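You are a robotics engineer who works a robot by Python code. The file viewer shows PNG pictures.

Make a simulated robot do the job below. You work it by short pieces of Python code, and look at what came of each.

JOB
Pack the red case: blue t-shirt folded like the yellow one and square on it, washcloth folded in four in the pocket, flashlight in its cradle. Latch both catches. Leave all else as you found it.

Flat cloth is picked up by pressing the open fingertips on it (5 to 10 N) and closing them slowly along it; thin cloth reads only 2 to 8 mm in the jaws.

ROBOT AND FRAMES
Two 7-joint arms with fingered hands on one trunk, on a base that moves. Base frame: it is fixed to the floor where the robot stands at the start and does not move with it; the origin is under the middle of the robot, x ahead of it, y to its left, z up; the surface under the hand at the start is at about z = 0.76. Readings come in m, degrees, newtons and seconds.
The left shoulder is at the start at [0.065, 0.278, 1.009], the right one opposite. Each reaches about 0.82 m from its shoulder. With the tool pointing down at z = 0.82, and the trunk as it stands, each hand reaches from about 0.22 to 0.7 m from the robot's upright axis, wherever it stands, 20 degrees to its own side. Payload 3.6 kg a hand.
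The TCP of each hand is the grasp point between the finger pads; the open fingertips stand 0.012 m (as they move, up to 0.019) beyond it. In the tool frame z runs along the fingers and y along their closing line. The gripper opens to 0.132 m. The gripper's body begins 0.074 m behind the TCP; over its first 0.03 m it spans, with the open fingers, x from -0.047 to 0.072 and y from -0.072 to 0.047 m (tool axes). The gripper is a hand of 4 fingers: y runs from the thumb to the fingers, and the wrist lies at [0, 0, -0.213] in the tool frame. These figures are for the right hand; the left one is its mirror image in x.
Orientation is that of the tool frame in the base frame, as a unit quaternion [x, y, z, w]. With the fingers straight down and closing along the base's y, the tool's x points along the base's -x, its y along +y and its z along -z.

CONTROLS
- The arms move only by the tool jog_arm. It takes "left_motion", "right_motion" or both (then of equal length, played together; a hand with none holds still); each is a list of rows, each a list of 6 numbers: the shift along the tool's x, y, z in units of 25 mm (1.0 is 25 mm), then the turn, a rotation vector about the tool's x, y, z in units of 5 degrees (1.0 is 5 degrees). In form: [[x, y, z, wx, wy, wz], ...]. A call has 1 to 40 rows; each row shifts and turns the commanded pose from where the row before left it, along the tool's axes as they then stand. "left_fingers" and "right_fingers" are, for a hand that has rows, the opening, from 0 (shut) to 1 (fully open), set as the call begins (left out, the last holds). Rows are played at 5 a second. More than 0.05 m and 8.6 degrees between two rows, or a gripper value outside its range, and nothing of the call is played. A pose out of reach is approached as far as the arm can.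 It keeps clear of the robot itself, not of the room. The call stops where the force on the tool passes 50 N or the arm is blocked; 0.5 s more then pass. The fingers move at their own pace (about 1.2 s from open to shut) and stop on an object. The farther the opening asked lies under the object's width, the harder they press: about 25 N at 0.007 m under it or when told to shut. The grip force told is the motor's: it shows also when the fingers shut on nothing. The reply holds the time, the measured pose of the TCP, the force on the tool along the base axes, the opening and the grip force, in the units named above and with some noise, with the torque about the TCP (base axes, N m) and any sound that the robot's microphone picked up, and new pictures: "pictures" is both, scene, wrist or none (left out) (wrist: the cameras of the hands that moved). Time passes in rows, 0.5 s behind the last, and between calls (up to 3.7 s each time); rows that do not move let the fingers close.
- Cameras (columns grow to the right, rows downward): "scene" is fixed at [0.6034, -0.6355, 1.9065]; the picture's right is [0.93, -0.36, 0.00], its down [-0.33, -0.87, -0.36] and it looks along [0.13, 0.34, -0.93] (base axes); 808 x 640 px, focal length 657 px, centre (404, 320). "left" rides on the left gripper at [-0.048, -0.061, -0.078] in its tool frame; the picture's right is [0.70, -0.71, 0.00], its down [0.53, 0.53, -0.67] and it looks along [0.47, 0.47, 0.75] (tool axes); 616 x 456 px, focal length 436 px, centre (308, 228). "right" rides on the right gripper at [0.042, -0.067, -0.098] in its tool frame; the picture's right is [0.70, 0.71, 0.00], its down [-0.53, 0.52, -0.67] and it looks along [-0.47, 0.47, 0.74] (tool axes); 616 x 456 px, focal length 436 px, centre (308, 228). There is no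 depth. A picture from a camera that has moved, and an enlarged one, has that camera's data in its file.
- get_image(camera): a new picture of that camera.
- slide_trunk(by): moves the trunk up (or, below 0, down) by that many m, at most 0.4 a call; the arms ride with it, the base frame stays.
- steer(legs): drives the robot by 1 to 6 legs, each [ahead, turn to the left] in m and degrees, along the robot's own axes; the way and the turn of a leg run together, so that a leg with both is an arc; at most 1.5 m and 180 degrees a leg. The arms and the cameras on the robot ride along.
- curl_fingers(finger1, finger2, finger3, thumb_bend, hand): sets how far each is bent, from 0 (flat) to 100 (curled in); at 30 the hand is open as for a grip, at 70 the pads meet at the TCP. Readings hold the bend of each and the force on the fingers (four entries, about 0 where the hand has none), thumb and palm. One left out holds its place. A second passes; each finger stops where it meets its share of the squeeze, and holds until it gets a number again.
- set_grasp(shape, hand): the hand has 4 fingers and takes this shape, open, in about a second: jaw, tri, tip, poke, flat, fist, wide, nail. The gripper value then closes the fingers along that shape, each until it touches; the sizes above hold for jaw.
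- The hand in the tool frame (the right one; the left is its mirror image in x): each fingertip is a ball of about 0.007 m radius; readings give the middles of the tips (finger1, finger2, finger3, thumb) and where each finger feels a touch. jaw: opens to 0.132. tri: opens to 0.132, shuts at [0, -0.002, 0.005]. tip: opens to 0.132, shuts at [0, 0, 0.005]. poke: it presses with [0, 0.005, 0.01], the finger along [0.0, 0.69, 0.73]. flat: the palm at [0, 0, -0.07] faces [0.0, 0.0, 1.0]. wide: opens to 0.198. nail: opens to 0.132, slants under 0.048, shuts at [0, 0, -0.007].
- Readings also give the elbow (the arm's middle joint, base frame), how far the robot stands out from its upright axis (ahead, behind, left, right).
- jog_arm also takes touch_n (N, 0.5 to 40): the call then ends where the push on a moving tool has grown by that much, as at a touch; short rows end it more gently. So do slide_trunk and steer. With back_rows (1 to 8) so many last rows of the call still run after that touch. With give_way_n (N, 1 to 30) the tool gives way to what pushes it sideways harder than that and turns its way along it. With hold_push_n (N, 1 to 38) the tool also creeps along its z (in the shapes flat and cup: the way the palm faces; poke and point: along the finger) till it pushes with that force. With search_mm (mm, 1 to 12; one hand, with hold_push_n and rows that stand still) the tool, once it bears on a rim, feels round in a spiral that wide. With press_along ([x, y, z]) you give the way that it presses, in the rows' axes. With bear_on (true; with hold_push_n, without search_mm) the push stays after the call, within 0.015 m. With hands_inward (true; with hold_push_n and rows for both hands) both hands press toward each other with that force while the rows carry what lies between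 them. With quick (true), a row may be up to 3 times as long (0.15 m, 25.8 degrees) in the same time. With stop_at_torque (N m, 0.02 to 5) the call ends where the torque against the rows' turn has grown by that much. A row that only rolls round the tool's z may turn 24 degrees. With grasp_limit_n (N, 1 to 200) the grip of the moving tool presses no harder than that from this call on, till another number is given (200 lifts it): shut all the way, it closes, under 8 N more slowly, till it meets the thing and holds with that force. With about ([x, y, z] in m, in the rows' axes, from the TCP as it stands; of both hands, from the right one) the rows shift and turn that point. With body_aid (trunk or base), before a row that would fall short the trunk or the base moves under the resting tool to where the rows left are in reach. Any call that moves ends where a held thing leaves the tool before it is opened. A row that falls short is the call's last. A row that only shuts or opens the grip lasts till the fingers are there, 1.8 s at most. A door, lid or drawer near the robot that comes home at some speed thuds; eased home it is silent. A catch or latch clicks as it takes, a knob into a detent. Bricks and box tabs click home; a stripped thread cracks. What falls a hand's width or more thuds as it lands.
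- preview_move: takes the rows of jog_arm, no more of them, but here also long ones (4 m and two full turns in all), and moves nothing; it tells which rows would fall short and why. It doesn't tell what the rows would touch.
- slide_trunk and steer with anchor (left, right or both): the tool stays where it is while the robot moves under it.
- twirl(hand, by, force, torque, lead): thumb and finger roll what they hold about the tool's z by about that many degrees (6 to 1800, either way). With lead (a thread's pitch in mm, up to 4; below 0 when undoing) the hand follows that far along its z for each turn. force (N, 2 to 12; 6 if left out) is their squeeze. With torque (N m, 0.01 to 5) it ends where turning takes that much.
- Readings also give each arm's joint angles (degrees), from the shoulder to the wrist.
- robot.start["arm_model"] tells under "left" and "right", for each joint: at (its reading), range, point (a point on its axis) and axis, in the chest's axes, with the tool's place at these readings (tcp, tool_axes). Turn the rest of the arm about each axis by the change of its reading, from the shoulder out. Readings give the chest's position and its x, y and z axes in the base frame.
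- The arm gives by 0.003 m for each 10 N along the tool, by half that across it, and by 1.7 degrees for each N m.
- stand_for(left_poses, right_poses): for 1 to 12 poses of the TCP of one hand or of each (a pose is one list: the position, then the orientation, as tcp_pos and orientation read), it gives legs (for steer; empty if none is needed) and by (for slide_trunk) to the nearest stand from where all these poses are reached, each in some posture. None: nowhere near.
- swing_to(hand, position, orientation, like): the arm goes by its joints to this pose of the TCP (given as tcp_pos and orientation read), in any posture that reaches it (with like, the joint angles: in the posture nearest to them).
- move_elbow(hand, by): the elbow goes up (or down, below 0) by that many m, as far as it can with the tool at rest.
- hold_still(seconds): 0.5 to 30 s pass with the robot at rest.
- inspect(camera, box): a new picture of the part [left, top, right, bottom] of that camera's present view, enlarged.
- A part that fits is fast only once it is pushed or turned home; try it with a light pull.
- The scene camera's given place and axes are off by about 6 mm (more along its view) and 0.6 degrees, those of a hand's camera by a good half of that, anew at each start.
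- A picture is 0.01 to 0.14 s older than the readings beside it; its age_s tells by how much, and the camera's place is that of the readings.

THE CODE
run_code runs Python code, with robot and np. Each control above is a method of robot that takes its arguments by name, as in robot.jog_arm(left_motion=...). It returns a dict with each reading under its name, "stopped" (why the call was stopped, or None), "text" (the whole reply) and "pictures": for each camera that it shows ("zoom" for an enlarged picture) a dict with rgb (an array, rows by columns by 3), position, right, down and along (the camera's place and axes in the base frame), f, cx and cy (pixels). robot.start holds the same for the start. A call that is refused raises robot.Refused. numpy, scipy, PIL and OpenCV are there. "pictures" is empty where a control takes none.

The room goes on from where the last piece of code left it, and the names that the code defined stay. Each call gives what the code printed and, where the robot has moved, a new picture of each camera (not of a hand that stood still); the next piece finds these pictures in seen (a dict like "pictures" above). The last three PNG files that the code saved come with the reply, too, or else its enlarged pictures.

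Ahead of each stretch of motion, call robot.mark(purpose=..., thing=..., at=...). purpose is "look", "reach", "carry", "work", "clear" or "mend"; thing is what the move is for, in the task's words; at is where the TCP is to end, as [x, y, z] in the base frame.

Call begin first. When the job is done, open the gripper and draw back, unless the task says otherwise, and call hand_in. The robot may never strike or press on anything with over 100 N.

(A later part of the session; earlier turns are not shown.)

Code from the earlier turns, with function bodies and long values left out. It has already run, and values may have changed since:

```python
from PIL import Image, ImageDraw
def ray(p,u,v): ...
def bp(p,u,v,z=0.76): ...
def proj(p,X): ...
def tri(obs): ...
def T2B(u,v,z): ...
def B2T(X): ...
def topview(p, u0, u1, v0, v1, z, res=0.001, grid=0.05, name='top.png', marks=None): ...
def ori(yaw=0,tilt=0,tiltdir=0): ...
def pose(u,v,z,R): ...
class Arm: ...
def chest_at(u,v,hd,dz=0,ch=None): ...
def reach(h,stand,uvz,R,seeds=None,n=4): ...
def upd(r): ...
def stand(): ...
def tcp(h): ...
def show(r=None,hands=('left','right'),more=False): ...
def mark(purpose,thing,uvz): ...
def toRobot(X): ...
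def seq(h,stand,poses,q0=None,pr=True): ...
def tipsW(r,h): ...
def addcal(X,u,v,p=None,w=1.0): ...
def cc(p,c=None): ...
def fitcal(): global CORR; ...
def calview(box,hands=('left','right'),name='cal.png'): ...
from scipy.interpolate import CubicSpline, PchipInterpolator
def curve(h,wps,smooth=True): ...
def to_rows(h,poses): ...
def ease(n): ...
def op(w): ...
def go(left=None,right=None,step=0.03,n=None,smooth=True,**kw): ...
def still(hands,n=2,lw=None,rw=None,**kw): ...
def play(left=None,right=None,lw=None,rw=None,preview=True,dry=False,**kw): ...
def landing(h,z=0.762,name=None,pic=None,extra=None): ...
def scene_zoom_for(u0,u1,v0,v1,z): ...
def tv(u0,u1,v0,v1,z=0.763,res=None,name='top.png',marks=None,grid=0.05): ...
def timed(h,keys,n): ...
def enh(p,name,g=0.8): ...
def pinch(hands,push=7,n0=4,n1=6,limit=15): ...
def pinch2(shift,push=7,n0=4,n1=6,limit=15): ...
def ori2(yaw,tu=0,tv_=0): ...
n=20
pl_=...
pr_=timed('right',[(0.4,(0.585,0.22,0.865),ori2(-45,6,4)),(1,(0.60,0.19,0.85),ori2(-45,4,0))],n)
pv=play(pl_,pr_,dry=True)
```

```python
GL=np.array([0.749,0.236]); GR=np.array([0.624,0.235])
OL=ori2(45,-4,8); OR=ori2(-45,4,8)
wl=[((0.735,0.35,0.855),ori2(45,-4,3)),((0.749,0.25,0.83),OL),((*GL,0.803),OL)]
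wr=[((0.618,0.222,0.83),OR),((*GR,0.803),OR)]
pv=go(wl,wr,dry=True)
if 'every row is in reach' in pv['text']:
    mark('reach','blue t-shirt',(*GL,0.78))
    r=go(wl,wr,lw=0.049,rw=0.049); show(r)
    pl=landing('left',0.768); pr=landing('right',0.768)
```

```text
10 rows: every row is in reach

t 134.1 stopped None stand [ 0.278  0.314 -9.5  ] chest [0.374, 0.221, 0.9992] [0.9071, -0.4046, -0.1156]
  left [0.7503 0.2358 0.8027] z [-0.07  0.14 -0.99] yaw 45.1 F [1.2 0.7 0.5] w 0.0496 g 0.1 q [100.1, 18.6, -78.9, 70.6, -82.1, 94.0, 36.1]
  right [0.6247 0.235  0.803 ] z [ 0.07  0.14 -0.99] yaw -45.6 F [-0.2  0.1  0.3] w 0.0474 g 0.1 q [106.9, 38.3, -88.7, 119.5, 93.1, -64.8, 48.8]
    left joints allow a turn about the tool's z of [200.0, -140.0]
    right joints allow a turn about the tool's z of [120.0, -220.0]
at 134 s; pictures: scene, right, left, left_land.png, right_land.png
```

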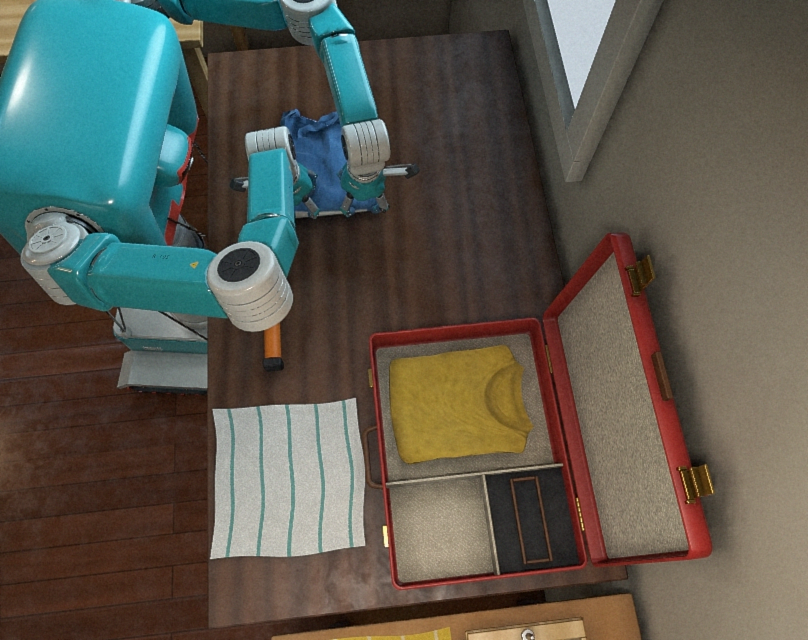

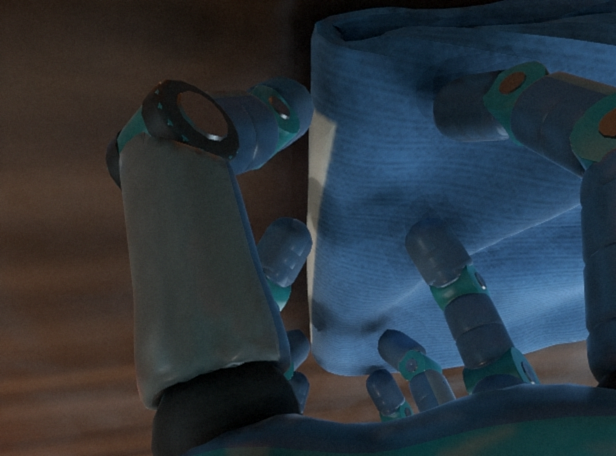

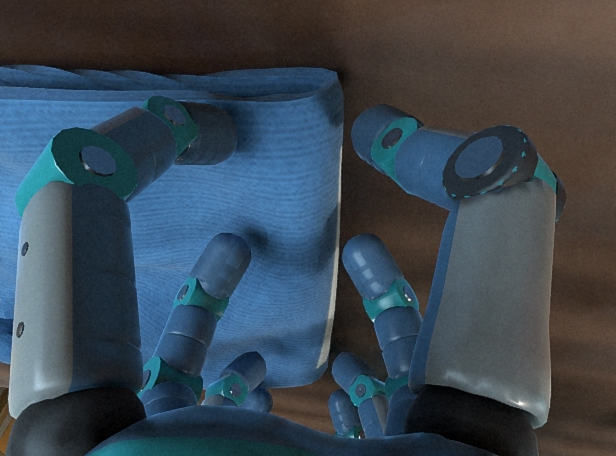

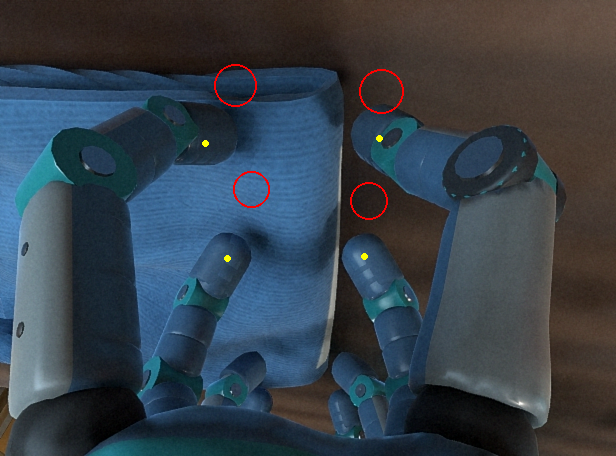

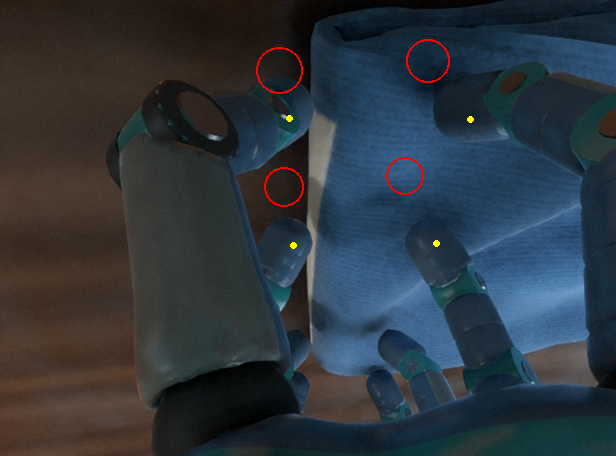

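```python
r=go([((0.745,0.238,0.783),OL)],[((0.622,0.237,0.781),OR)],n=3)
mark('carry','blue t-shirt',(0.745,0.244,0.778))
pinch2({'left':(-0.002,0.008),'right':(0.002,0.008)},push=8,limit=18)
```

```text
t 136.4 stopped None stand [ 0.278  0.314 -9.5  ] chest [0.3731, 0.2214, 0.9995] [0.9073, -0.4047, -0.1143]
  left [0.7442 0.2385 0.7803] z [-0.07  0.14 -0.99] yaw 45.5 F [ 2.2 -0.   7. ] w 0.0496 g 0.2 q [98.1, 18.5, -80.2, 72.4, -83.6, 92.0, 37.8]
  right [0.6216 0.2379 0.7769] z [ 0.07  0.14 -0.99] yaw -45.2 F [-0.2 -0.9  4. ] w 0.0484 g 0.1 q [104.5, 36.0, -90.8, 119.0, 89.1, -63.5, 50.0]
t 138.1 stopped None stand [ 0.278  0.314 -9.5  ] chest [0.3727, 0.2214, 0.9992] [0.9073, -0.4047, -0.114]
  left [0.7413 0.2453 0.7818] z [-0.07  0.14 -0.99] yaw 45.5 F [ 0.6 -0.2  7.8] w 0.0136 g 0.0 q [97.9, 19.9, -80.2, 74.8, -83.4, 92.0, 38.6]
  right [0.6242 0.2461 0.7774] z [ 0.07  0.14 -0.99] yaw -45.0 F [ 0.1 -1.4  7. ] w 0.0076 g 0.1 q [104.6, 34.6, -90.5, 117.6, 89.3, -63.7, 50.0]
t 138.8 stopped None stand [ 0.278  0.314 -9.5  ] chest [0.3729, 0.2214, 0.9992] [0.9073, -0.4047, -0.1142]
  left [0.741  0.2456 0.7806] z [-0.07  0.14 -0.99] yaw 45.5 F [-0.6  0.7  5.2] w 0.007 g 17.7 q [97.8, 19.9, -80.2, 74.9, -83.5, 91.9, 38.6]
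     bend [65.0, 64.0, 69.0, 70.0] ff [0.0, 0.1, 0.0, 0.1, 0.0, 0.1] tips [[-0.0172, 0.0, 0.0026], [-0.0001, 0.0183, 0.0034], [0.0084, -0.0002, 0.0058], [-0.0002, -0.002, 0.0041]] elbow [0.693 0.497 1.024]
  right [0.6242 0.2463 0.7771] z [ 0.07  0.14 -0.99] yaw -45.1 F [ 0.2 -0.7  5.6] w 0.0 g 17.9 q [104.6, 34.6, -90.5, 117.6, 89.3, -63.8, 50.1]
     bend [63.0, 64.0, 66.0, 70.0] ff [0.1, 0.0, 0.1, 0.0, 0.0, 0.0] tips [[0.0196, 0.0003, 0.0045], [0.0001, 0.0171, 0.0049], [-0.0075, -0.0003, 0.01], [-0.0002, -0.0018, 0.0068]] elbow [ 0.595 -0.058  1.079]
at 139 s; pictures: scene, right, left
```

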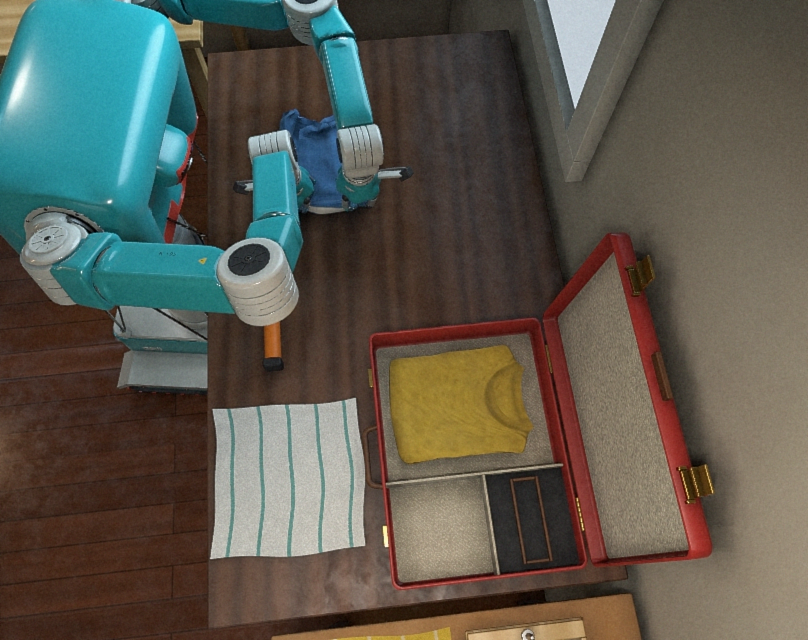

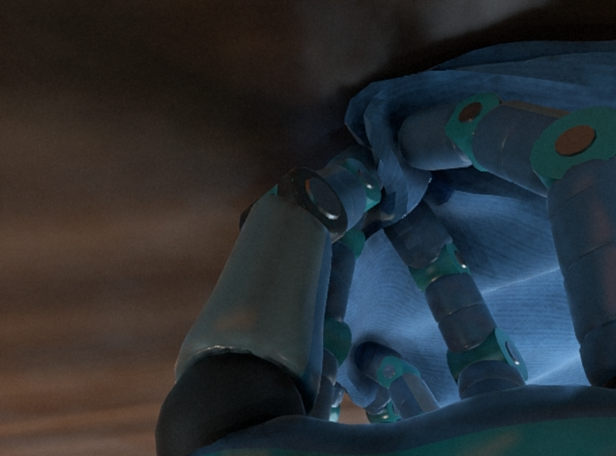

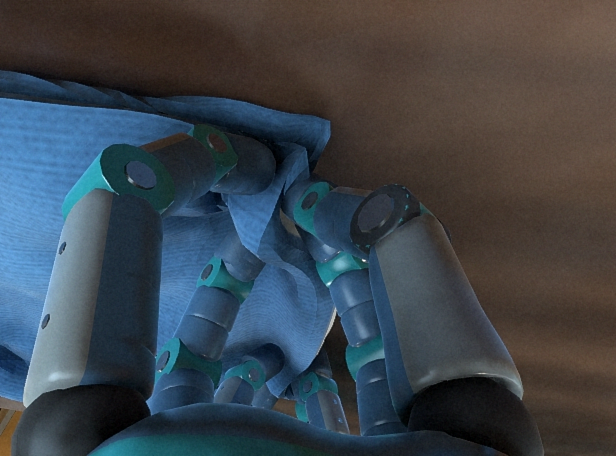

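```python
mark('carry','blue t-shirt',(0.74,0.27,0.85))
r=go([((0.741,0.248,0.81),ori2(45,-4,8)),((0.741,0.265,0.852),ori2(45,-4,6))],[((0.624,0.249,0.807),ori2(-45,4,8)),((0.624,0.265,0.849),ori2(-45,4,6))],step=0.015)
show(r,more=True)
tv(0.5,0.9,0.1,0.55,z=0.775,grid=0.02);
```

```text
t 140.5 stopped None stand [ 0.278  0.314 -9.5  ] chest [0.3734, 0.2215, 0.9993] [0.9072, -0.4047, -0.1149]
  left [0.7415 0.2664 0.8504] z [-0.07  0.11 -0.99] yaw 45.1 F [-0.8  0.7  0. ] w 0.0068 g 18.2 q [102.0, 27.1, -75.5, 80.8, -78.6, 96.3, 39.3]
     bend [66.0, 65.0, 70.0, 70.0] ff [0.0, 0.1, 0.0, 0.0, 0.0, 0.0] tips [[-0.0163, -0.0005, 0.0037], [-0.0003, 0.0155, 0.0035], [0.007, 0.0004, 0.0056], [0.0, -0.0005, 0.0036]] elbow [0.697 0.527 1.061]
  right [0.6243 0.2651 0.847 ] z [ 0.07  0.11 -0.99] yaw -45.0 F [ 1.5 -0.2 -0.1] w 0.0006 g 18.3 q [111.6, 33.7, -83.5, 114.1, 100.3, -71.0, 48.0]
     bend [65.0, 66.0, 68.0, 70.0] ff [0.1, 0.1, 0.0, 0.1, 0.0, 0.0] tips [[0.0163, -0.0001, 0.0036], [0.0004, 0.0149, 0.0038], [-0.0073, -0.0001, 0.0081], [-0.0006, -0.0013, 0.0051]] elbow [ 0.591 -0.041  1.118]
    left joints allow a turn about the tool's z of [210.0, -170.0]
    right joints allow a turn about the tool's z of [170.0, -220.0]
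at 141 s; pictures: scene, right, left, top.png
```

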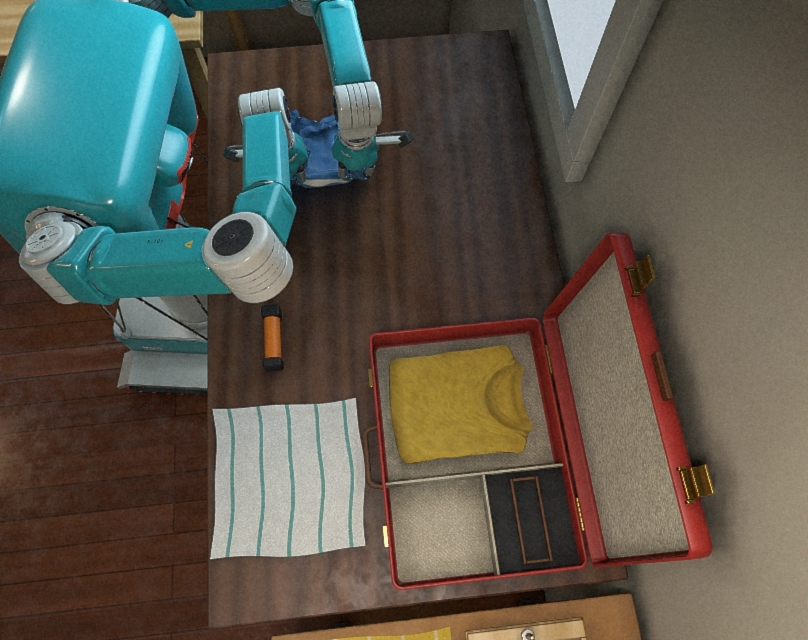

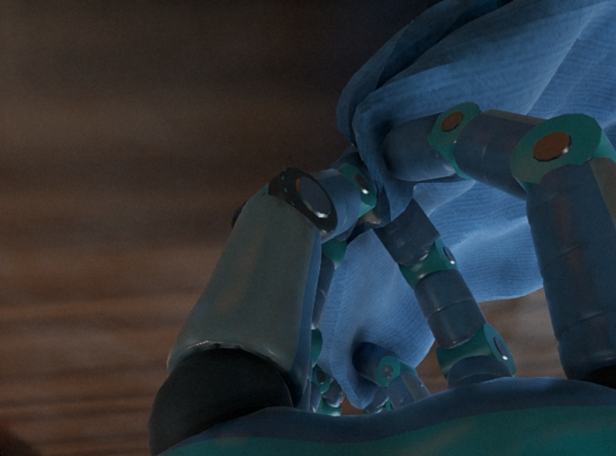

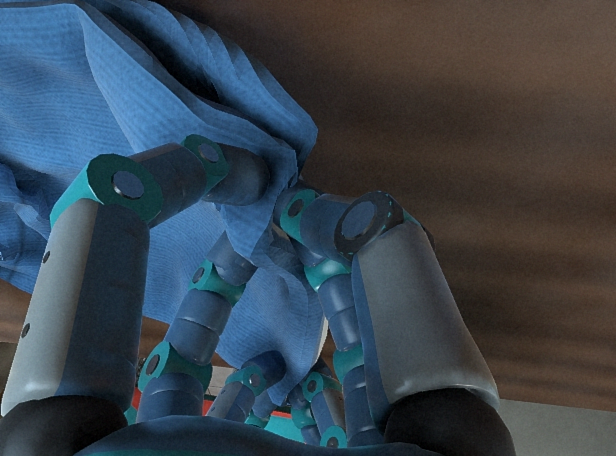

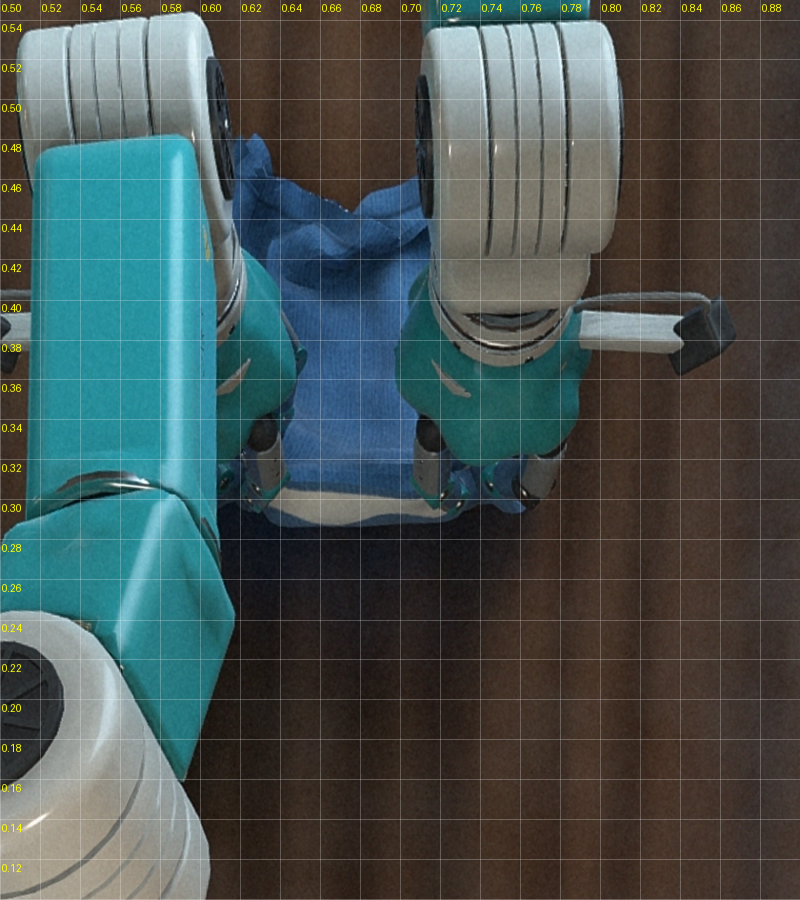

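```python
r=go([((0.739,0.285,0.885),ori2(45,-4,4))],[((0.626,0.284,0.882),ori2(-45,4,4))],step=0.015)
mark('carry','blue t-shirt',(0.739,0.285,1.055))
r=upd(robot.slide_trunk(by=0.17))
show(r,more=True); print(r['trunk travel left (down, up)'],r['chest axes'])
zS=cc(robot.inspect(camera='scene',box=[200,20,440,240])['pictures']['zoom'])
```

```text
t 144.8 stopped None stand [ 0.278  0.314 -9.5  ] chest [0.356, 0.229, 1.1699] [0.913, -0.4072, -0.0228]
  left [0.7398 0.2846 1.0543] z [-0.06  0.07 -1.  ] yaw 45.1 F [0.3 0.6 0.4] w 0.0068 g 18.0 q [98.1, 29.4, -72.9, 80.2, -77.3, 97.6, 35.9]
     bend [66.0, 65.0, 70.0, 70.0] ff [0.1, 0.1, 0.0, 0.0, 0.0, 0.1] tips [[-0.0163, -0.0005, 0.0037], [-0.0003, 0.0155, 0.0035], [0.007, 0.0004, 0.0056], [0.0, -0.0005, 0.0036]] elbow [0.677 0.549 1.247]
  right [0.6255 0.2835 1.0509] z [ 0.08  0.07 -0.99] yaw -45.1 F [1.2 0.2 0. ] w 0.0006 g 18.5 q [97.2, 25.1, -67.1, 105.3, 95.0, -90.5, 46.3]
     bend [65.0, 66.0, 68.0, 70.0] ff [0.0, 0.0, 0.0, 0.0, 0.0, 0.1] tips [[0.0163, -0.0001, 0.0036], [0.0004, 0.0149, 0.0038], [-0.0073, -0.0001, 0.0081], [-0.0006, -0.0013, 0.0051]] elbow [ 0.586 -0.018  1.239]
[-0.448, 0.228] [[0.913, -0.4072, -0.0228], [0.4073, 0.9133, 0.0], [0.0209, -0.0093, 0.9997]]
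at 145 s; pictures: scene, right, left, 306_zoom.png
```

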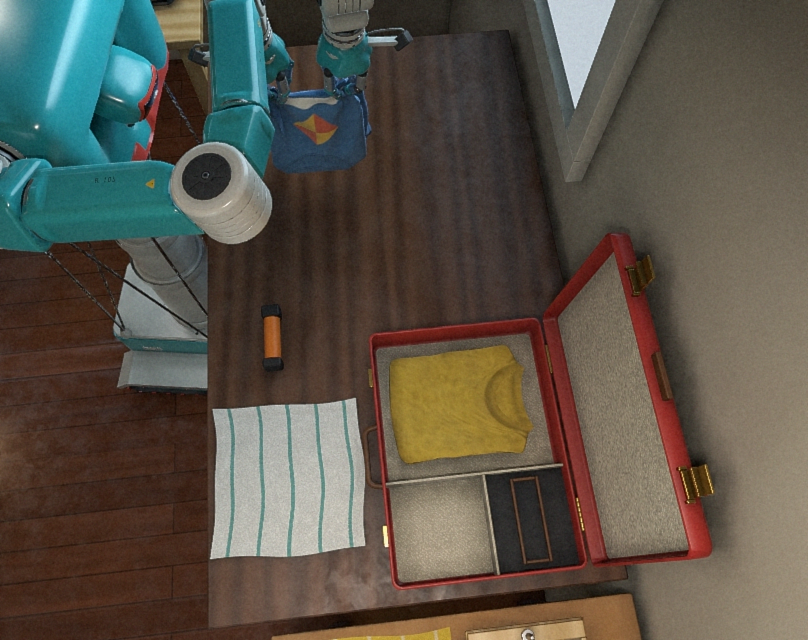

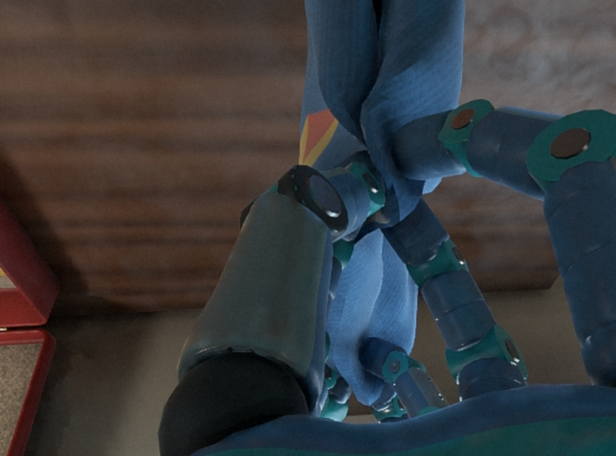

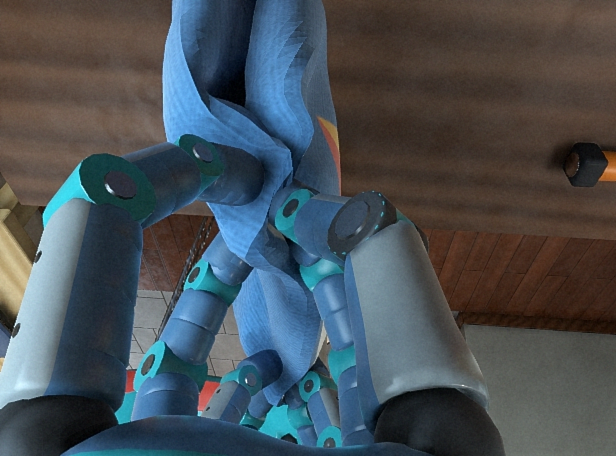

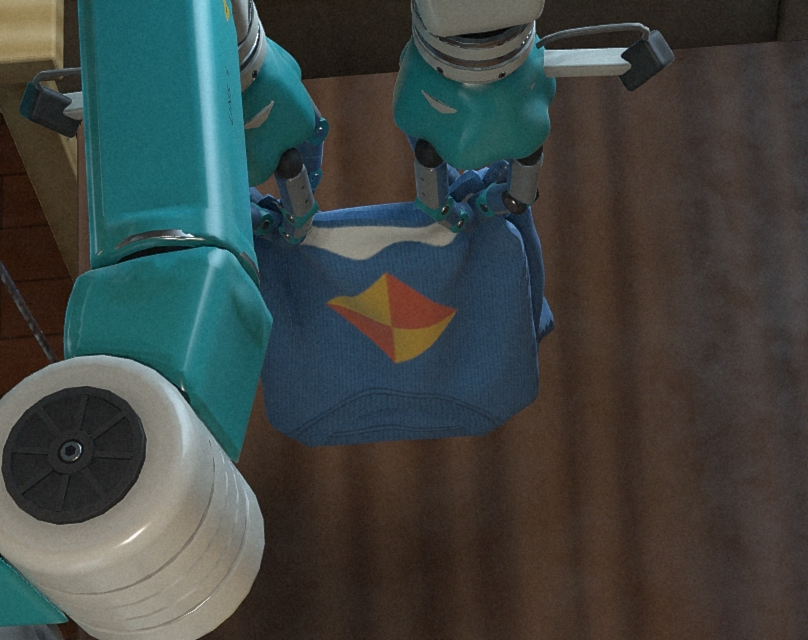

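```python
LEGS=[(0.462,0.52,0.598,0.65),(0.462,0.52,-0.478,-0.424),(0.365,0.40,0.714,0.75),(0.54,0.62,-0.62,-0.53)]
def simdrive(st,legs,pr=True):
    u,v,h=st; path=[(u,v,h)]
    for d,t in legs:
        N=40; c=np.array([0.045,0.025*np.sign(t)]); t=t*0.985
        for i in range(N):
            dt=np.radians(t/N); a=np.radians(h)
            R=np.array([[np.cos(dt),-np.sin(dt)],[np.sin(dt),np.cos(dt)]])
            loc=np.array([d/N*np.cos(dt/2),d/N*np.sin(dt/2)])+(np.eye(2)-R)@c
            u+=np.cos(a)*loc[0]-np.sin(a)*loc[1]; v+=np.sin(a)*loc[0]+np.cos(a)*loc[1]; h+=t/N
            path.append((u,v,h))
    path=np.array(path); ml=[9]*len(LEGS); mb=9
    for u,v,h in path:
        a=np.radians(h); R=np.array([[np.cos(a),-np.sin(a)],[np.sin(a),np.cos(a)]])
        for k,(u0,u1,v0,v1) in enumerate(LEGS):
            P=np.array([[x,y] for x in np.linspace(u0,u1,4) for y in np.linspace(v0,v1,4)])
            L=(P-[u,v])@R; dx=np.maximum(np.maximum(-0.26-L[:,0],L[:,0]-0.25),0); dy=np.maximum(np.abs(L[:,1])-0.24,0)
            ml[k]=min(ml[k],np.hypot(dx,dy).min())
        B=np.array([[0.115,0.16],[0.115,-0.16],[-0.2,0.16],[-0.2,-0.16]])@R.T+[u,v]
        mb=min(mb,0.4415-B[:,0].max())
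    if pr: print(legs,'end',path[-1].round(3),'legs',np.round(ml,3),'edge',round(mb,3))
    return path
s=stand()
for legs in ([[-0.17,0],[0.06,-70],[0.36,0],[0.06,76]],[[-0.2,0],[0.0,-65],[0.43,0],[0.0,71]],[[-0.2,0],[0.08,-72],[0.36,0],[0.08,78]],[[-0.22,35],[-0.12,0],[0,-70],[0.36,0],[0.0,40]]):
    simdrive(s,legs)
def pair(c,ang,sep,z,tilt=0,out=4,dzr=-0.003):
    """ang: direction from right hand to left hand (deg, table); tilt: fingers lean toward the chest side's facing (ang-90)"""
    a=np.radians(ang); e=np.array([np.cos(a),np.sin(a)]); f=np.array([np.sin(a),-np.cos(a)]); c=np.array(c)
    tl=-out*e+tilt*f; tr_=out*e+tilt*f
    return ((*(c+e*sep/2),z),ori2(45+ang,*tl)),((*(c-e*sep/2),z+dzr),ori2(-45+ang,*tr_))
SEP=0.114
n=16; pl_=[];pr_=[]
for s_ in ease(n):
    a,b=pair(np.array([0.6826,0.284])*(1-s_)+s_*np.array([0.72,0.24]),0.5+80*s_,SEP,1.054+0.056*s_,-4+19*s_); pl_.append(a);pr_.append(b)
pv=play(pl_,pr_,dry=True)
```

```text
[[-0.17, 0], [0.06, -70], [0.36, 0], [0.06, 76]] end [ 0.308 -0.13  -3.59 ] legs [0.066 0.005 0.066 0.13 ] edge -0.029
[[-0.2, 0], [0.0, -65], [0.43, 0], [0.0, 71]] end [ 0.245 -0.105 -3.59 ] legs [0.07  0.047 0.082 0.177] edge -0.002
[[-0.2, 0], [0.08, -72], [0.36, 0], [0.08, 78]] end [ 0.292 -0.156 -3.59 ] legs [0.07  0.    0.079 0.113] edge -0.004
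[[-0.22, 35], [-0.12, 0], [0, -70], [0.36, 0], [0.0, 40]] end [ 0.271 -0.029 -4.575] legs [0.041 0.106 0.134 0.233] edge -0.021
16 rows: every row is in reach
at 146 s; pictures: scene
```

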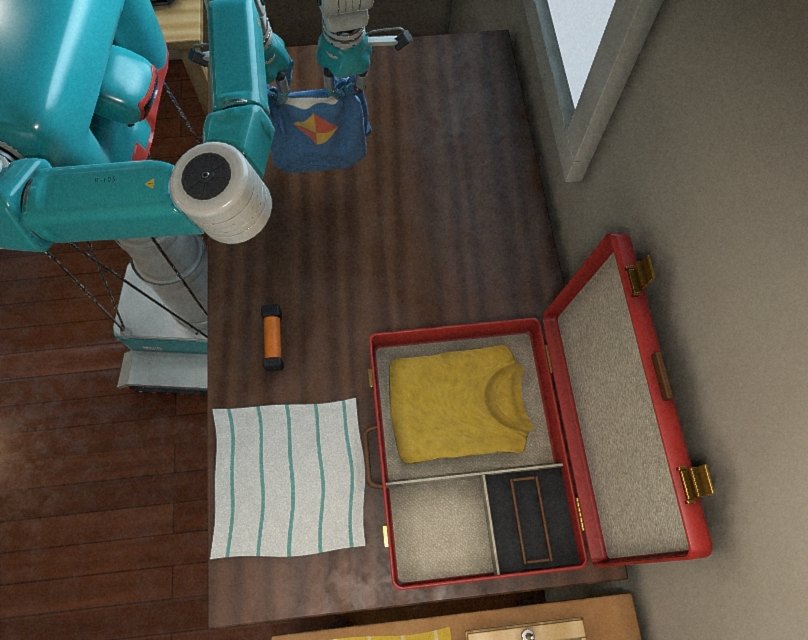

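```python
L_=seen.get('left') or robot.get_image(camera='left')['pictures']['left']
print('wall',B2T(bp(L_,465,320,0)),B2T(bp(L_,610,328,0)))
mark('carry','blue t-shirt',(0.98,-0.13,1.06))
r=play(pl_,pr_); show(r,more=True)
for legs in ([[-0.24,0],[0.0,-63],[0.425,0],[0.0,69]],[[-0.24,0],[0.05,-66],[0.36,0],[0.05,72]],[[-0.25,0],[0.05,-68],[0.35,0],[0.05,74]]):
    simdrive(stand(),legs)
```

```text
wall [-0.9146 -0.3795  0.    ] [-0.9102 -1.0274  0.    ]
t 149.3 stopped None stand [ 0.278  0.314 -9.5  ] chest [0.3558, 0.2291, 1.17] [0.913, -0.4073, -0.0226]
  left [0.7298 0.2966 1.1099] z [ 0.24 -0.11 -0.96] yaw 126.3 F [2.  0.1 1. ] w 0.006 g 18.3 q [104.7, 42.6, -73.3, 103.2, -84.5, 85.5, 128.3]
     bend [66.0, 65.0, 70.0, 70.0] ff [0.0, 0.1, 0.1, 0.1, 0.1, 0.0] tips [[-0.0145, 0.0006, 0.0025], [0.0, 0.0161, 0.0029], [0.0067, 0.0005, 0.0062], [0.0, -0.0005, 0.0036]] elbow [0.663 0.609 1.3  ]
  right [0.7103 0.184  1.1073] z [ 0.26  0.03 -0.96] yaw 34.4 F [ 0.1  0.9 -0.4] w 0.0006 g 18.0 q [95.8, 39.1, -61.8, 103.2, 88.8, -95.5, -50.5]
     bend [66.0, 66.0, 68.0, 70.0] ff [0.1, 0.0, 0.0, 0.0, 0.1, 0.0] tips [[0.0163, -0.0001, 0.0036], [-0.0007, 0.0136, 0.004], [-0.0073, -0.0001, 0.0081], [-0.0006, -0.0013, 0.0051]] elbow [ 0.562 -0.089  1.254]
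    left joints allow a turn about the tool's z of [300.0, -40.0]
    right joints allow a turn about the tool's z of [220.0, -120.0]
[[-0.24, 0], [0.0, -63], [0.425, 0], [0.0, 69]] end [ 0.217 -0.088 -3.59 ] legs [0.07  0.075 0.128 0.205] edge 0.024
[[-0.24, 0], [0.05, -66], [0.36, 0], [0.05, 72]] end [ 0.251 -0.095 -3.59 ] legs [0.07  0.056 0.095 0.184] edge 0.024
[[-0.25, 0], [0.05, -68], [0.35, 0], [0.05, 74]] end [ 0.226 -0.09  -3.59 ] legs [0.07  0.071 0.097 0.201] edge 0.024
at 149 s; pictures: scene, right, left
```

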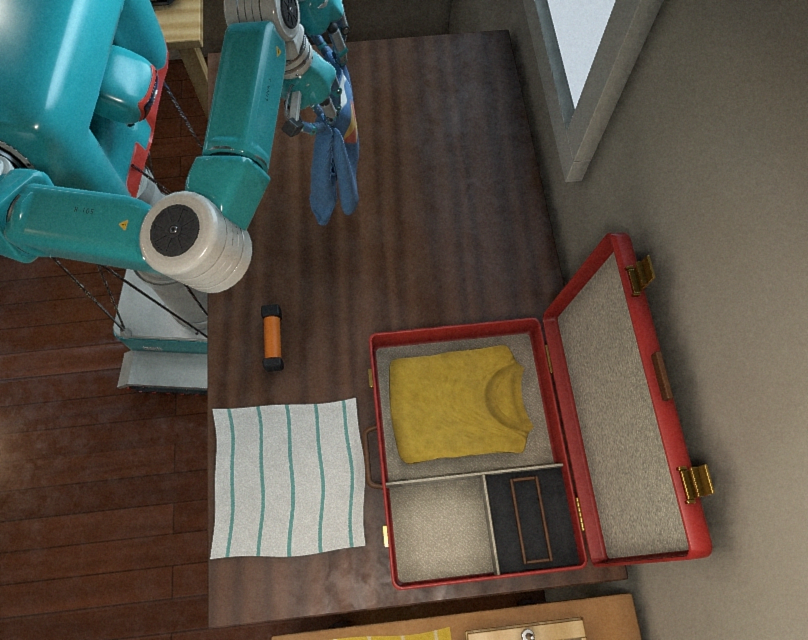

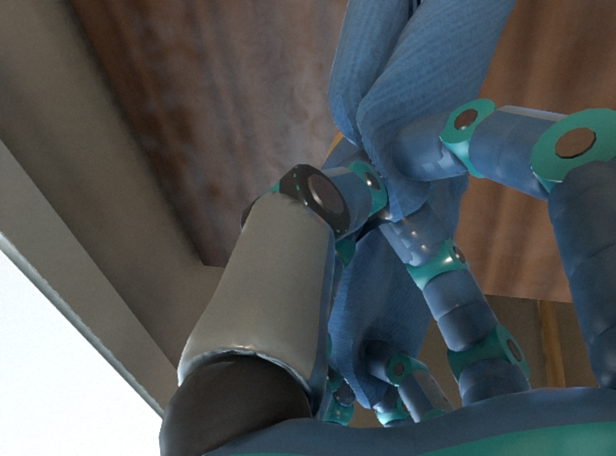

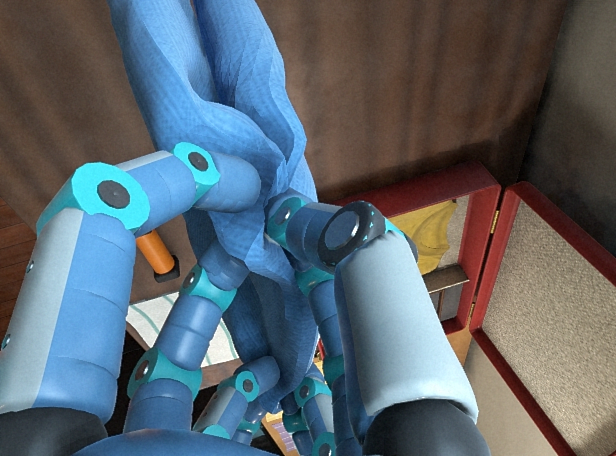

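```python
r=upd(robot.steer(legs=[[-0.24,0],[0.05,-66],[0.365,0],[0.05,72]]))
show(r,more=True)
```

```text
t 160.2 stopped None stand [ 0.198 -0.09  -4.6  ] chest [0.1738, -0.1377, 1.1701] [0.9451, -0.326, -0.0226]
  left [ 0.646  -0.0643  1.1104] z [ 0.25 -0.09 -0.96] yaw 131.2 F [2.1 0.6 0.7] w 0.0062 g 18.6 q [104.7, 42.9, -73.2, 103.4, -84.3, 85.6, 128.3]
     bend [67.0, 66.0, 70.0, 70.0] ff [0.0, 0.0, 0.1, 0.0, 0.0, 0.1] tips [[-0.0145, 0.0006, 0.0025], [0.0, 0.0161, 0.0029], [0.0067, 0.0005, 0.0062], [0.0, -0.0005, 0.0036]] elbow [0.552 0.242 1.3  ]
  right [ 0.637  -0.1779  1.1077] z [ 0.26  0.05 -0.96] yaw 39.8 F [ 0.3  0.7 -0.5] w 0.0006 g 17.7 q [95.8, 38.8, -61.8, 103.0, 88.8, -95.5, -50.9]
     bend [66.0, 66.0, 68.0, 70.0] ff [0.0, 0.0, 0.0, 0.0, 0.1, 0.0] tips [[0.0153, -0.0007, 0.0032], [-0.0007, 0.0136, 0.004], [-0.0073, -0.0001, 0.0081], [-0.0004, -0.0001, 0.0051]] elbow [ 0.513 -0.463  1.255]
at 160 s; pictures: scene, right, left
```

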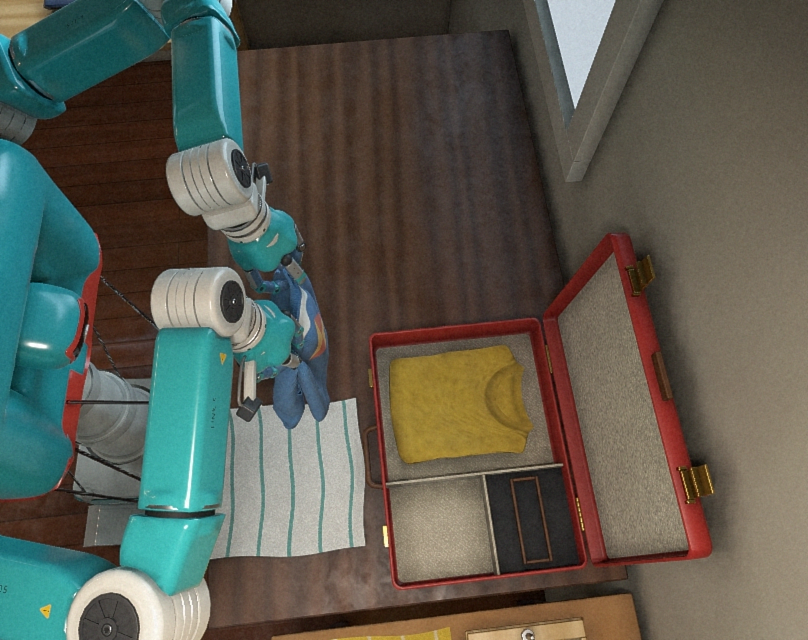

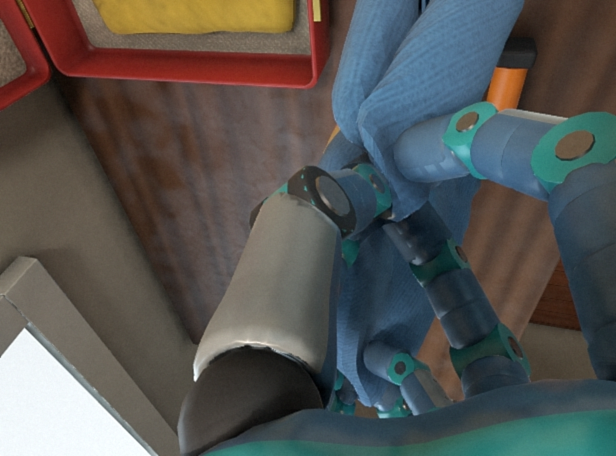

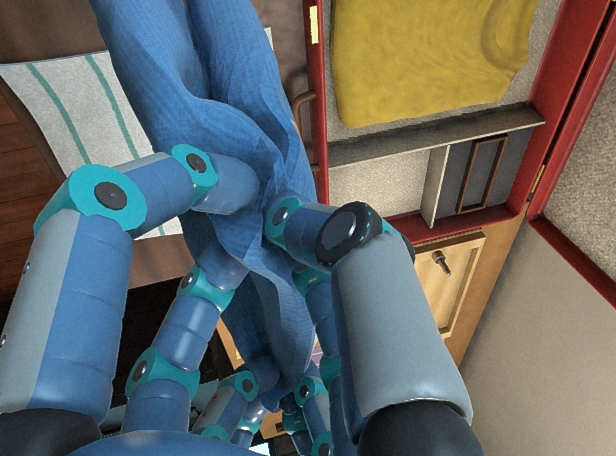

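```python
L3=seen['left']; R3=seen['right']
zl3=robot.inspect(camera='left',box=[300,0,616,250])['pictures']['zoom']; Image.fromarray(zl3['rgb']).save('a.png')
zr3=robot.inspect(camera='right',box=[0,0,340,130])['pictures']['zoom']; Image.fromarray(zr3['rgb']).save('b.png')
zs3=cc(robot.inspect(camera='scene',box=[350,290,600,600])['pictures']['zoom']); Image.fromarray(zs3['rgb']).save('c.png')
```

```text
at 162 s; pictures: a.png, b.png, c.png
```

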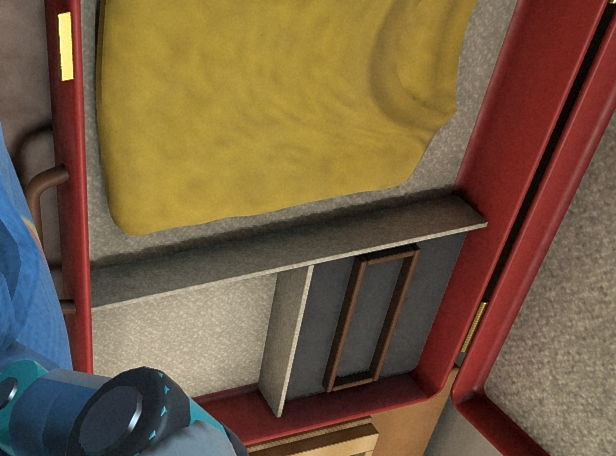

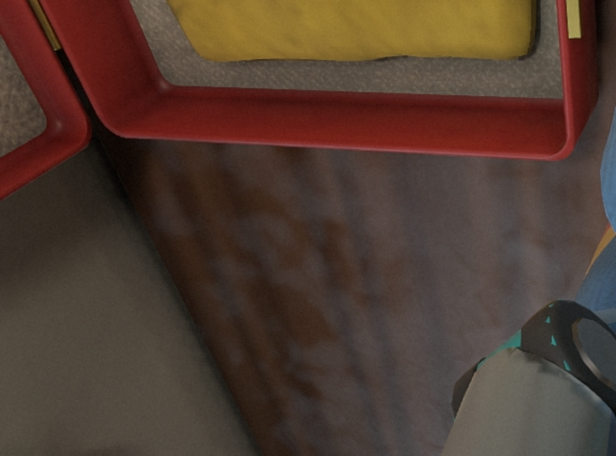

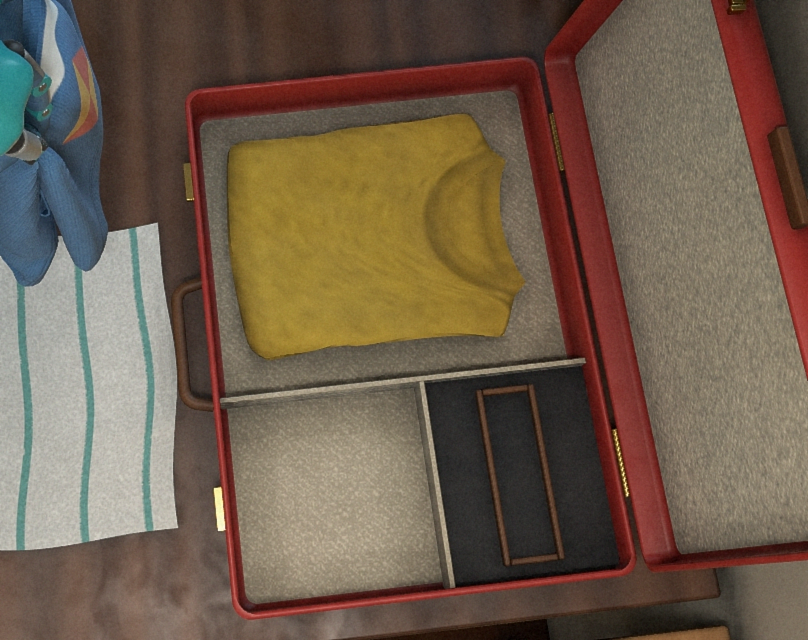

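```python
for n_,a,b in [('divider back end',(486,224),(584,360)),('divider T',(311,265),(421,381)),('div2 end',(281,416),(452,586)),('cradle far-left',(416,250),(531,386)),('cradle near-left',(360,261),(479,391)),
               ('cradle near-right',(329,391),(507,565)),('cradle far-right',(376,381),(562,559)),('yellow collar',(456,114),(524,284)),('yellow shoulder',(407,184),(503,336)),('yellow corner',(126,234),(262,357)),
               ('keeper',(66,46),(188,182)),('hinge end',(484,303),(615,430))]:
    X,e=tri([(zl3,*a),(zs3,*b)]); print(n_,B2T(X),np.round(e,4))
for n_,a,b in [('rim front-left',(567,156),(190,94)),('rim back-left',(112,132),(532,60)),('floor back-left',(168,86),(514,91)),('yellow sh',(205,58),(468,114)),('keeper end',(574,38),(187,164))]:
    X,e=tri([(zr3,*a),(zs3,*b)]); print(n_,B2T(X),np.round(e,4))
```

```text
divider back end [ 1.0354 -0.313   0.8063] [0.0023 0.0023]
divider T [ 0.9028 -0.3152  0.8054] [0.0022 0.0022]
div2 end [ 0.9032 -0.4686  0.8059] [0.0031 0.0031]
cradle far-left [ 0.9903 -0.3282  0.7995] [0.0017 0.0017]
cradle near-left [ 0.9478 -0.3277  0.7981] [0.001 0.001]
cradle near-right [ 0.9478 -0.4586  0.8004] [0.0026 0.0026]
cradle far-right [ 0.99   -0.4591  0.8017] [0.0025 0.0025]
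yellow collar [ 1.0061 -0.2406  0.7765] [0.0031 0.0031]
yellow shoulder [ 0.9794 -0.2829  0.7824] [0.0028 0.0028]
yellow corner [ 0.7792 -0.2782  0.7773] [0.0017 0.0017]
keeper [ 0.7341 -0.1341  0.8181] [0.0027 0.0027]
hinge end [ 1.0431 -0.3714  0.8252] [0.0017 0.0017]
rim front-left [ 0.7404 -0.0568  0.8163] [0.0002 0.0002]
rim back-left [ 1.0388 -0.0559  0.8105] [0.0002 0.0002]
floor back-left [ 1.0315 -0.0629  0.7559] [0.0009 0.0009]
yellow sh [ 0.9839 -0.0853  0.768 ] [0.0003 0.0003]
keeper end [ 0.732  -0.1183  0.8167] [0.0007 0.0007]
at 162 s; pictures: none, as the robot has not moved
```

```python
simdrive(stand(),[[0.093,-2.5]])
mark('carry','blue t-shirt',(0.99,-0.131,1.06))
r=upd(robot.steer(legs=[[0.093,-2.5]])); show(r)
def pairpath(keys,n):
    """keys: (s,cu,cv,ang,z,tilt,out); first key is the present state"""
    K=np.array(keys,float); f=PchipInterpolator(K[:,0],K[:,1:])
    pl_=[];pr_=[]
    for s_ in ease(n):
        cu,cv,ang,z_,tilt,out=f(s_); a,b=pair((cu,cv),ang,SEP,z_,tilt,out); pl_.append(a); pr_.append(b)
    return pl_,pr_
def pairnow():
    a,b=tcp('left')[0],tcp('right')[0]; return ((a+b)/2)[0],((a+b)/2)[1],np.degrees(np.arctan2(a[1]-b[1],a[0]-b[0])),a[2]
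cu,cv,ang,z_=pairnow(); print(cu,cv,ang,z_)
pl_,pr_=pairpath([(0,cu,cv,ang,z_,15,4),(0.6,0.89,-0.183,89,1.105,33,4),(1,0.985,-0.188,90,1.06,43,4)],14)
pv=play(pl_,pr_,dry=True)
if 'every row is in reach' in pv['text']:
    r=play(pl_,pr_); show(r,more=True)
```

```text
[[0.093, -2.5]] end [ 0.292 -0.097 -7.062] legs [0.467 0.058 0.574 0.166] edge 0.016
t 163.7 stopped None stand [ 0.29  -0.094 -7.1  ] chest [0.2624, -0.1668, 1.17] [0.9297, -0.3677, -0.022]
  left [ 0.7397 -0.0897  1.111 ] z [ 0.25 -0.1  -0.96] yaw 128.7 F [2.5 0.7 1.1] w 0.0062 g 18.3 q [104.7, 42.9, -73.2, 103.5, -84.3, 85.6, 128.3]
  right [ 0.7255 -0.2028  1.1081] z [ 0.26  0.04 -0.96] yaw 37.3 F [ 0.6  0.4 -0.9] w 0.0006 g 18.3 q [95.8, 38.8, -61.8, 103.0, 88.8, -95.5, -50.9]
0.7326006470460666 -0.14628500247012513 82.86125211586243 1.111
14 rows: every row is in reach

t 167.2 stopped None stand [ 0.29  -0.094 -7.1  ] chest [0.2634, -0.1667, 1.1704] [0.9298, -0.3672, -0.0229]
  left [ 0.9861 -0.1305  1.0596] z [ 0.68 -0.06 -0.73] yaw 143.5 F [2.6 0.3 1. ] w 0.0062 g 17.9 q [99.1, 22.1, -85.0, 57.4, -115.3, 63.3, 117.0]
     bend [67.0, 66.0, 70.0, 70.0] ff [0.1, 0.0, 0.0, 0.1, 0.0, 0.1] tips [[-0.0145, 0.0006, 0.0025], [0.0003, 0.0148, 0.003], [0.0067, 0.0005, 0.0062], [0.0, -0.0005, 0.0036]] elbow [0.675 0.12  1.235]
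  right [ 0.9858 -0.245   1.0559] z [ 0.68  0.06 -0.73] yaw 36.5 F [ 0.1  0.8 -0.1] w 0.0006 g 18.3 q [88.7, 26.8, -68.2, 59.9, 59.1, -60.9, -84.9]
     bend [66.0, 67.0, 68.0, 70.0] ff [0.0, 0.1, 0.1, 0.0, 0.1, 0.0] tips [[0.015, 0.0004, 0.0019], [-0.0007, 0.0136, 0.004], [-0.0073, -0.0001, 0.0081], [-0.0004, -0.0001, 0.0051]] elbow [ 0.61  -0.434  1.194]
    left joints allow a turn about the tool's z of [290.0, -60.0]
    right joints allow a turn about the tool's z of [290.0, -90.0]
at 167 s; pictures: scene, right, left
```

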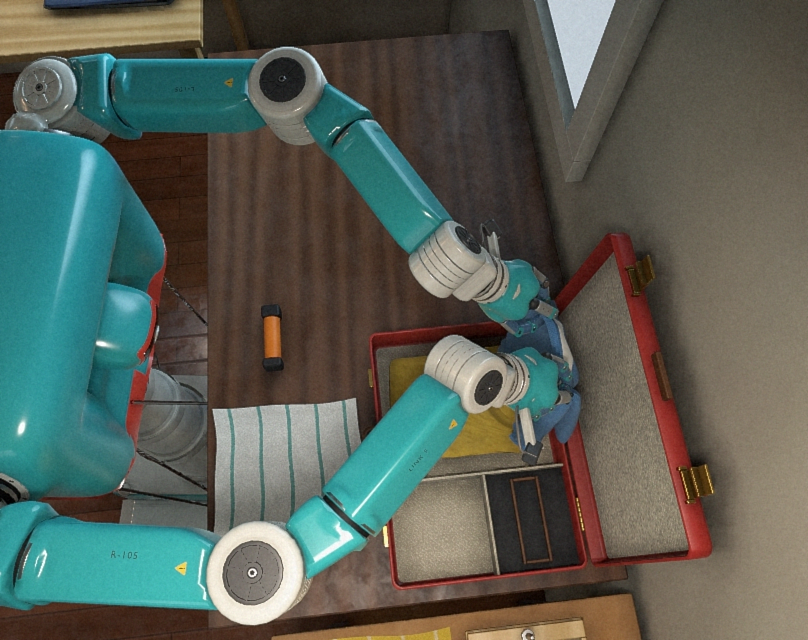

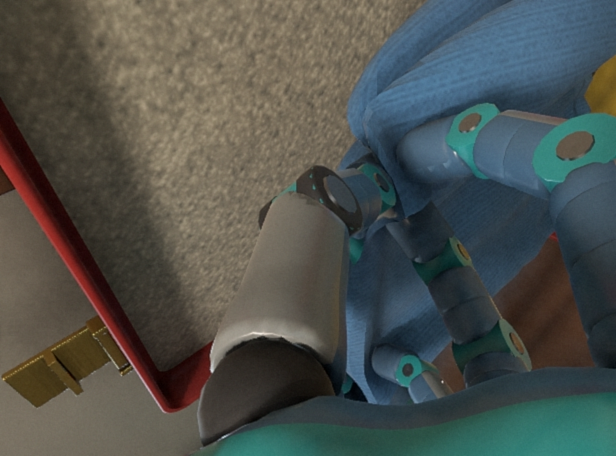

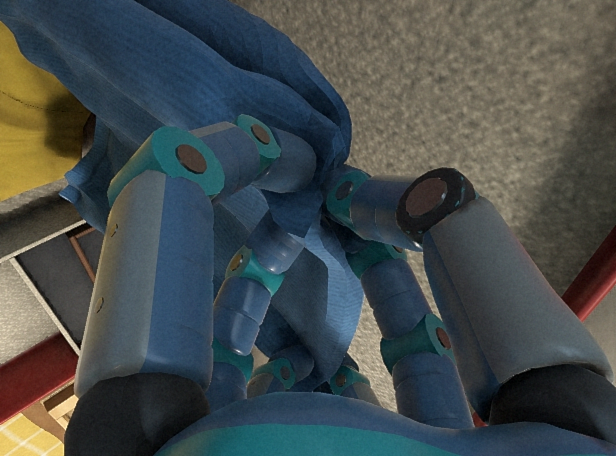

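```python
zS=cc(robot.inspect(camera='scene',box=[470,290,630,480])['pictures']['zoom']); enh(zS,'a.png')
zl=robot.inspect(camera='left',box=[0,0,200,260])['pictures']['zoom']; enh(zl,'b.png')
R4=robot.get_image(camera='right')['pictures']['right']
```

```text
at 169 s; pictures: a.png, b.png
```

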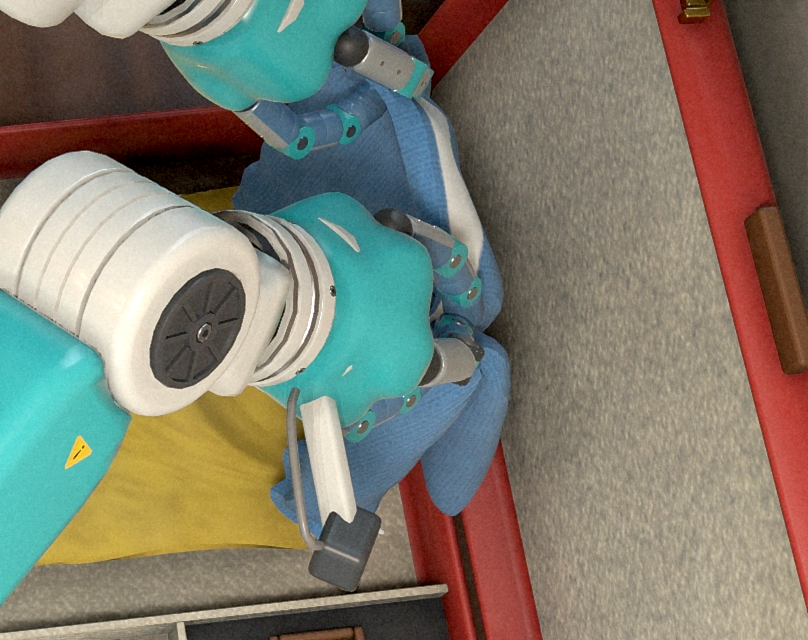

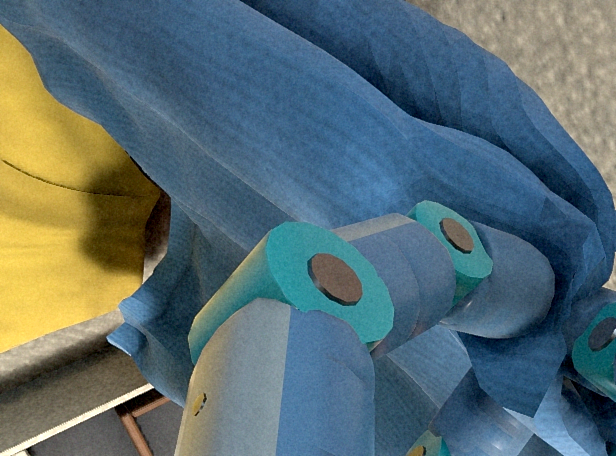

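```python
X,e=tri([(zS,273,490),(zl,119,308)]); print('hem tuft',B2T(X),e)
X,e=tri([(zS,300,522),(zl,108,340)]); print('hem tuft2',B2T(X),e)
for z_ in (0.82,0.85,0.88,0.92): print(z_,'chest corner',B2T(bp(zS,450,515,z_)).round(3),'hem left',B2T(bp(zS,234,200,z_)).round(3),B2T(bp(zl,20,50,z_)).round(3))
```

```text
hem tuft [ 0.9619 -0.2586  0.812 ] [np.float64(0.005401547021397772), np.float64(0.005401547021397833)]
hem tuft2 [ 0.9628 -0.2751  0.8095] [np.float64(0.004606529508245101), np.float64(0.004606529508245214)]
0.82 chest corner [ 1.039 -0.282  0.82 ] hem left [ 0.961 -0.108  0.82 ] [ 0.972 -0.15   0.82 ]
0.85 chest corner [ 1.031 -0.287  0.85 ] hem left [ 0.955 -0.118  0.85 ] [ 0.967 -0.14   0.85 ]
0.88 chest corner [ 1.023 -0.292  0.88 ] hem left [ 0.949 -0.128  0.88 ] [ 0.962 -0.13   0.88 ]
0.92 chest corner [ 1.012 -0.298  0.92 ] hem left [ 0.941 -0.141  0.92 ] [ 0.955 -0.116  0.92 ]
at 169 s; pictures: none, as the robot has not moved
```

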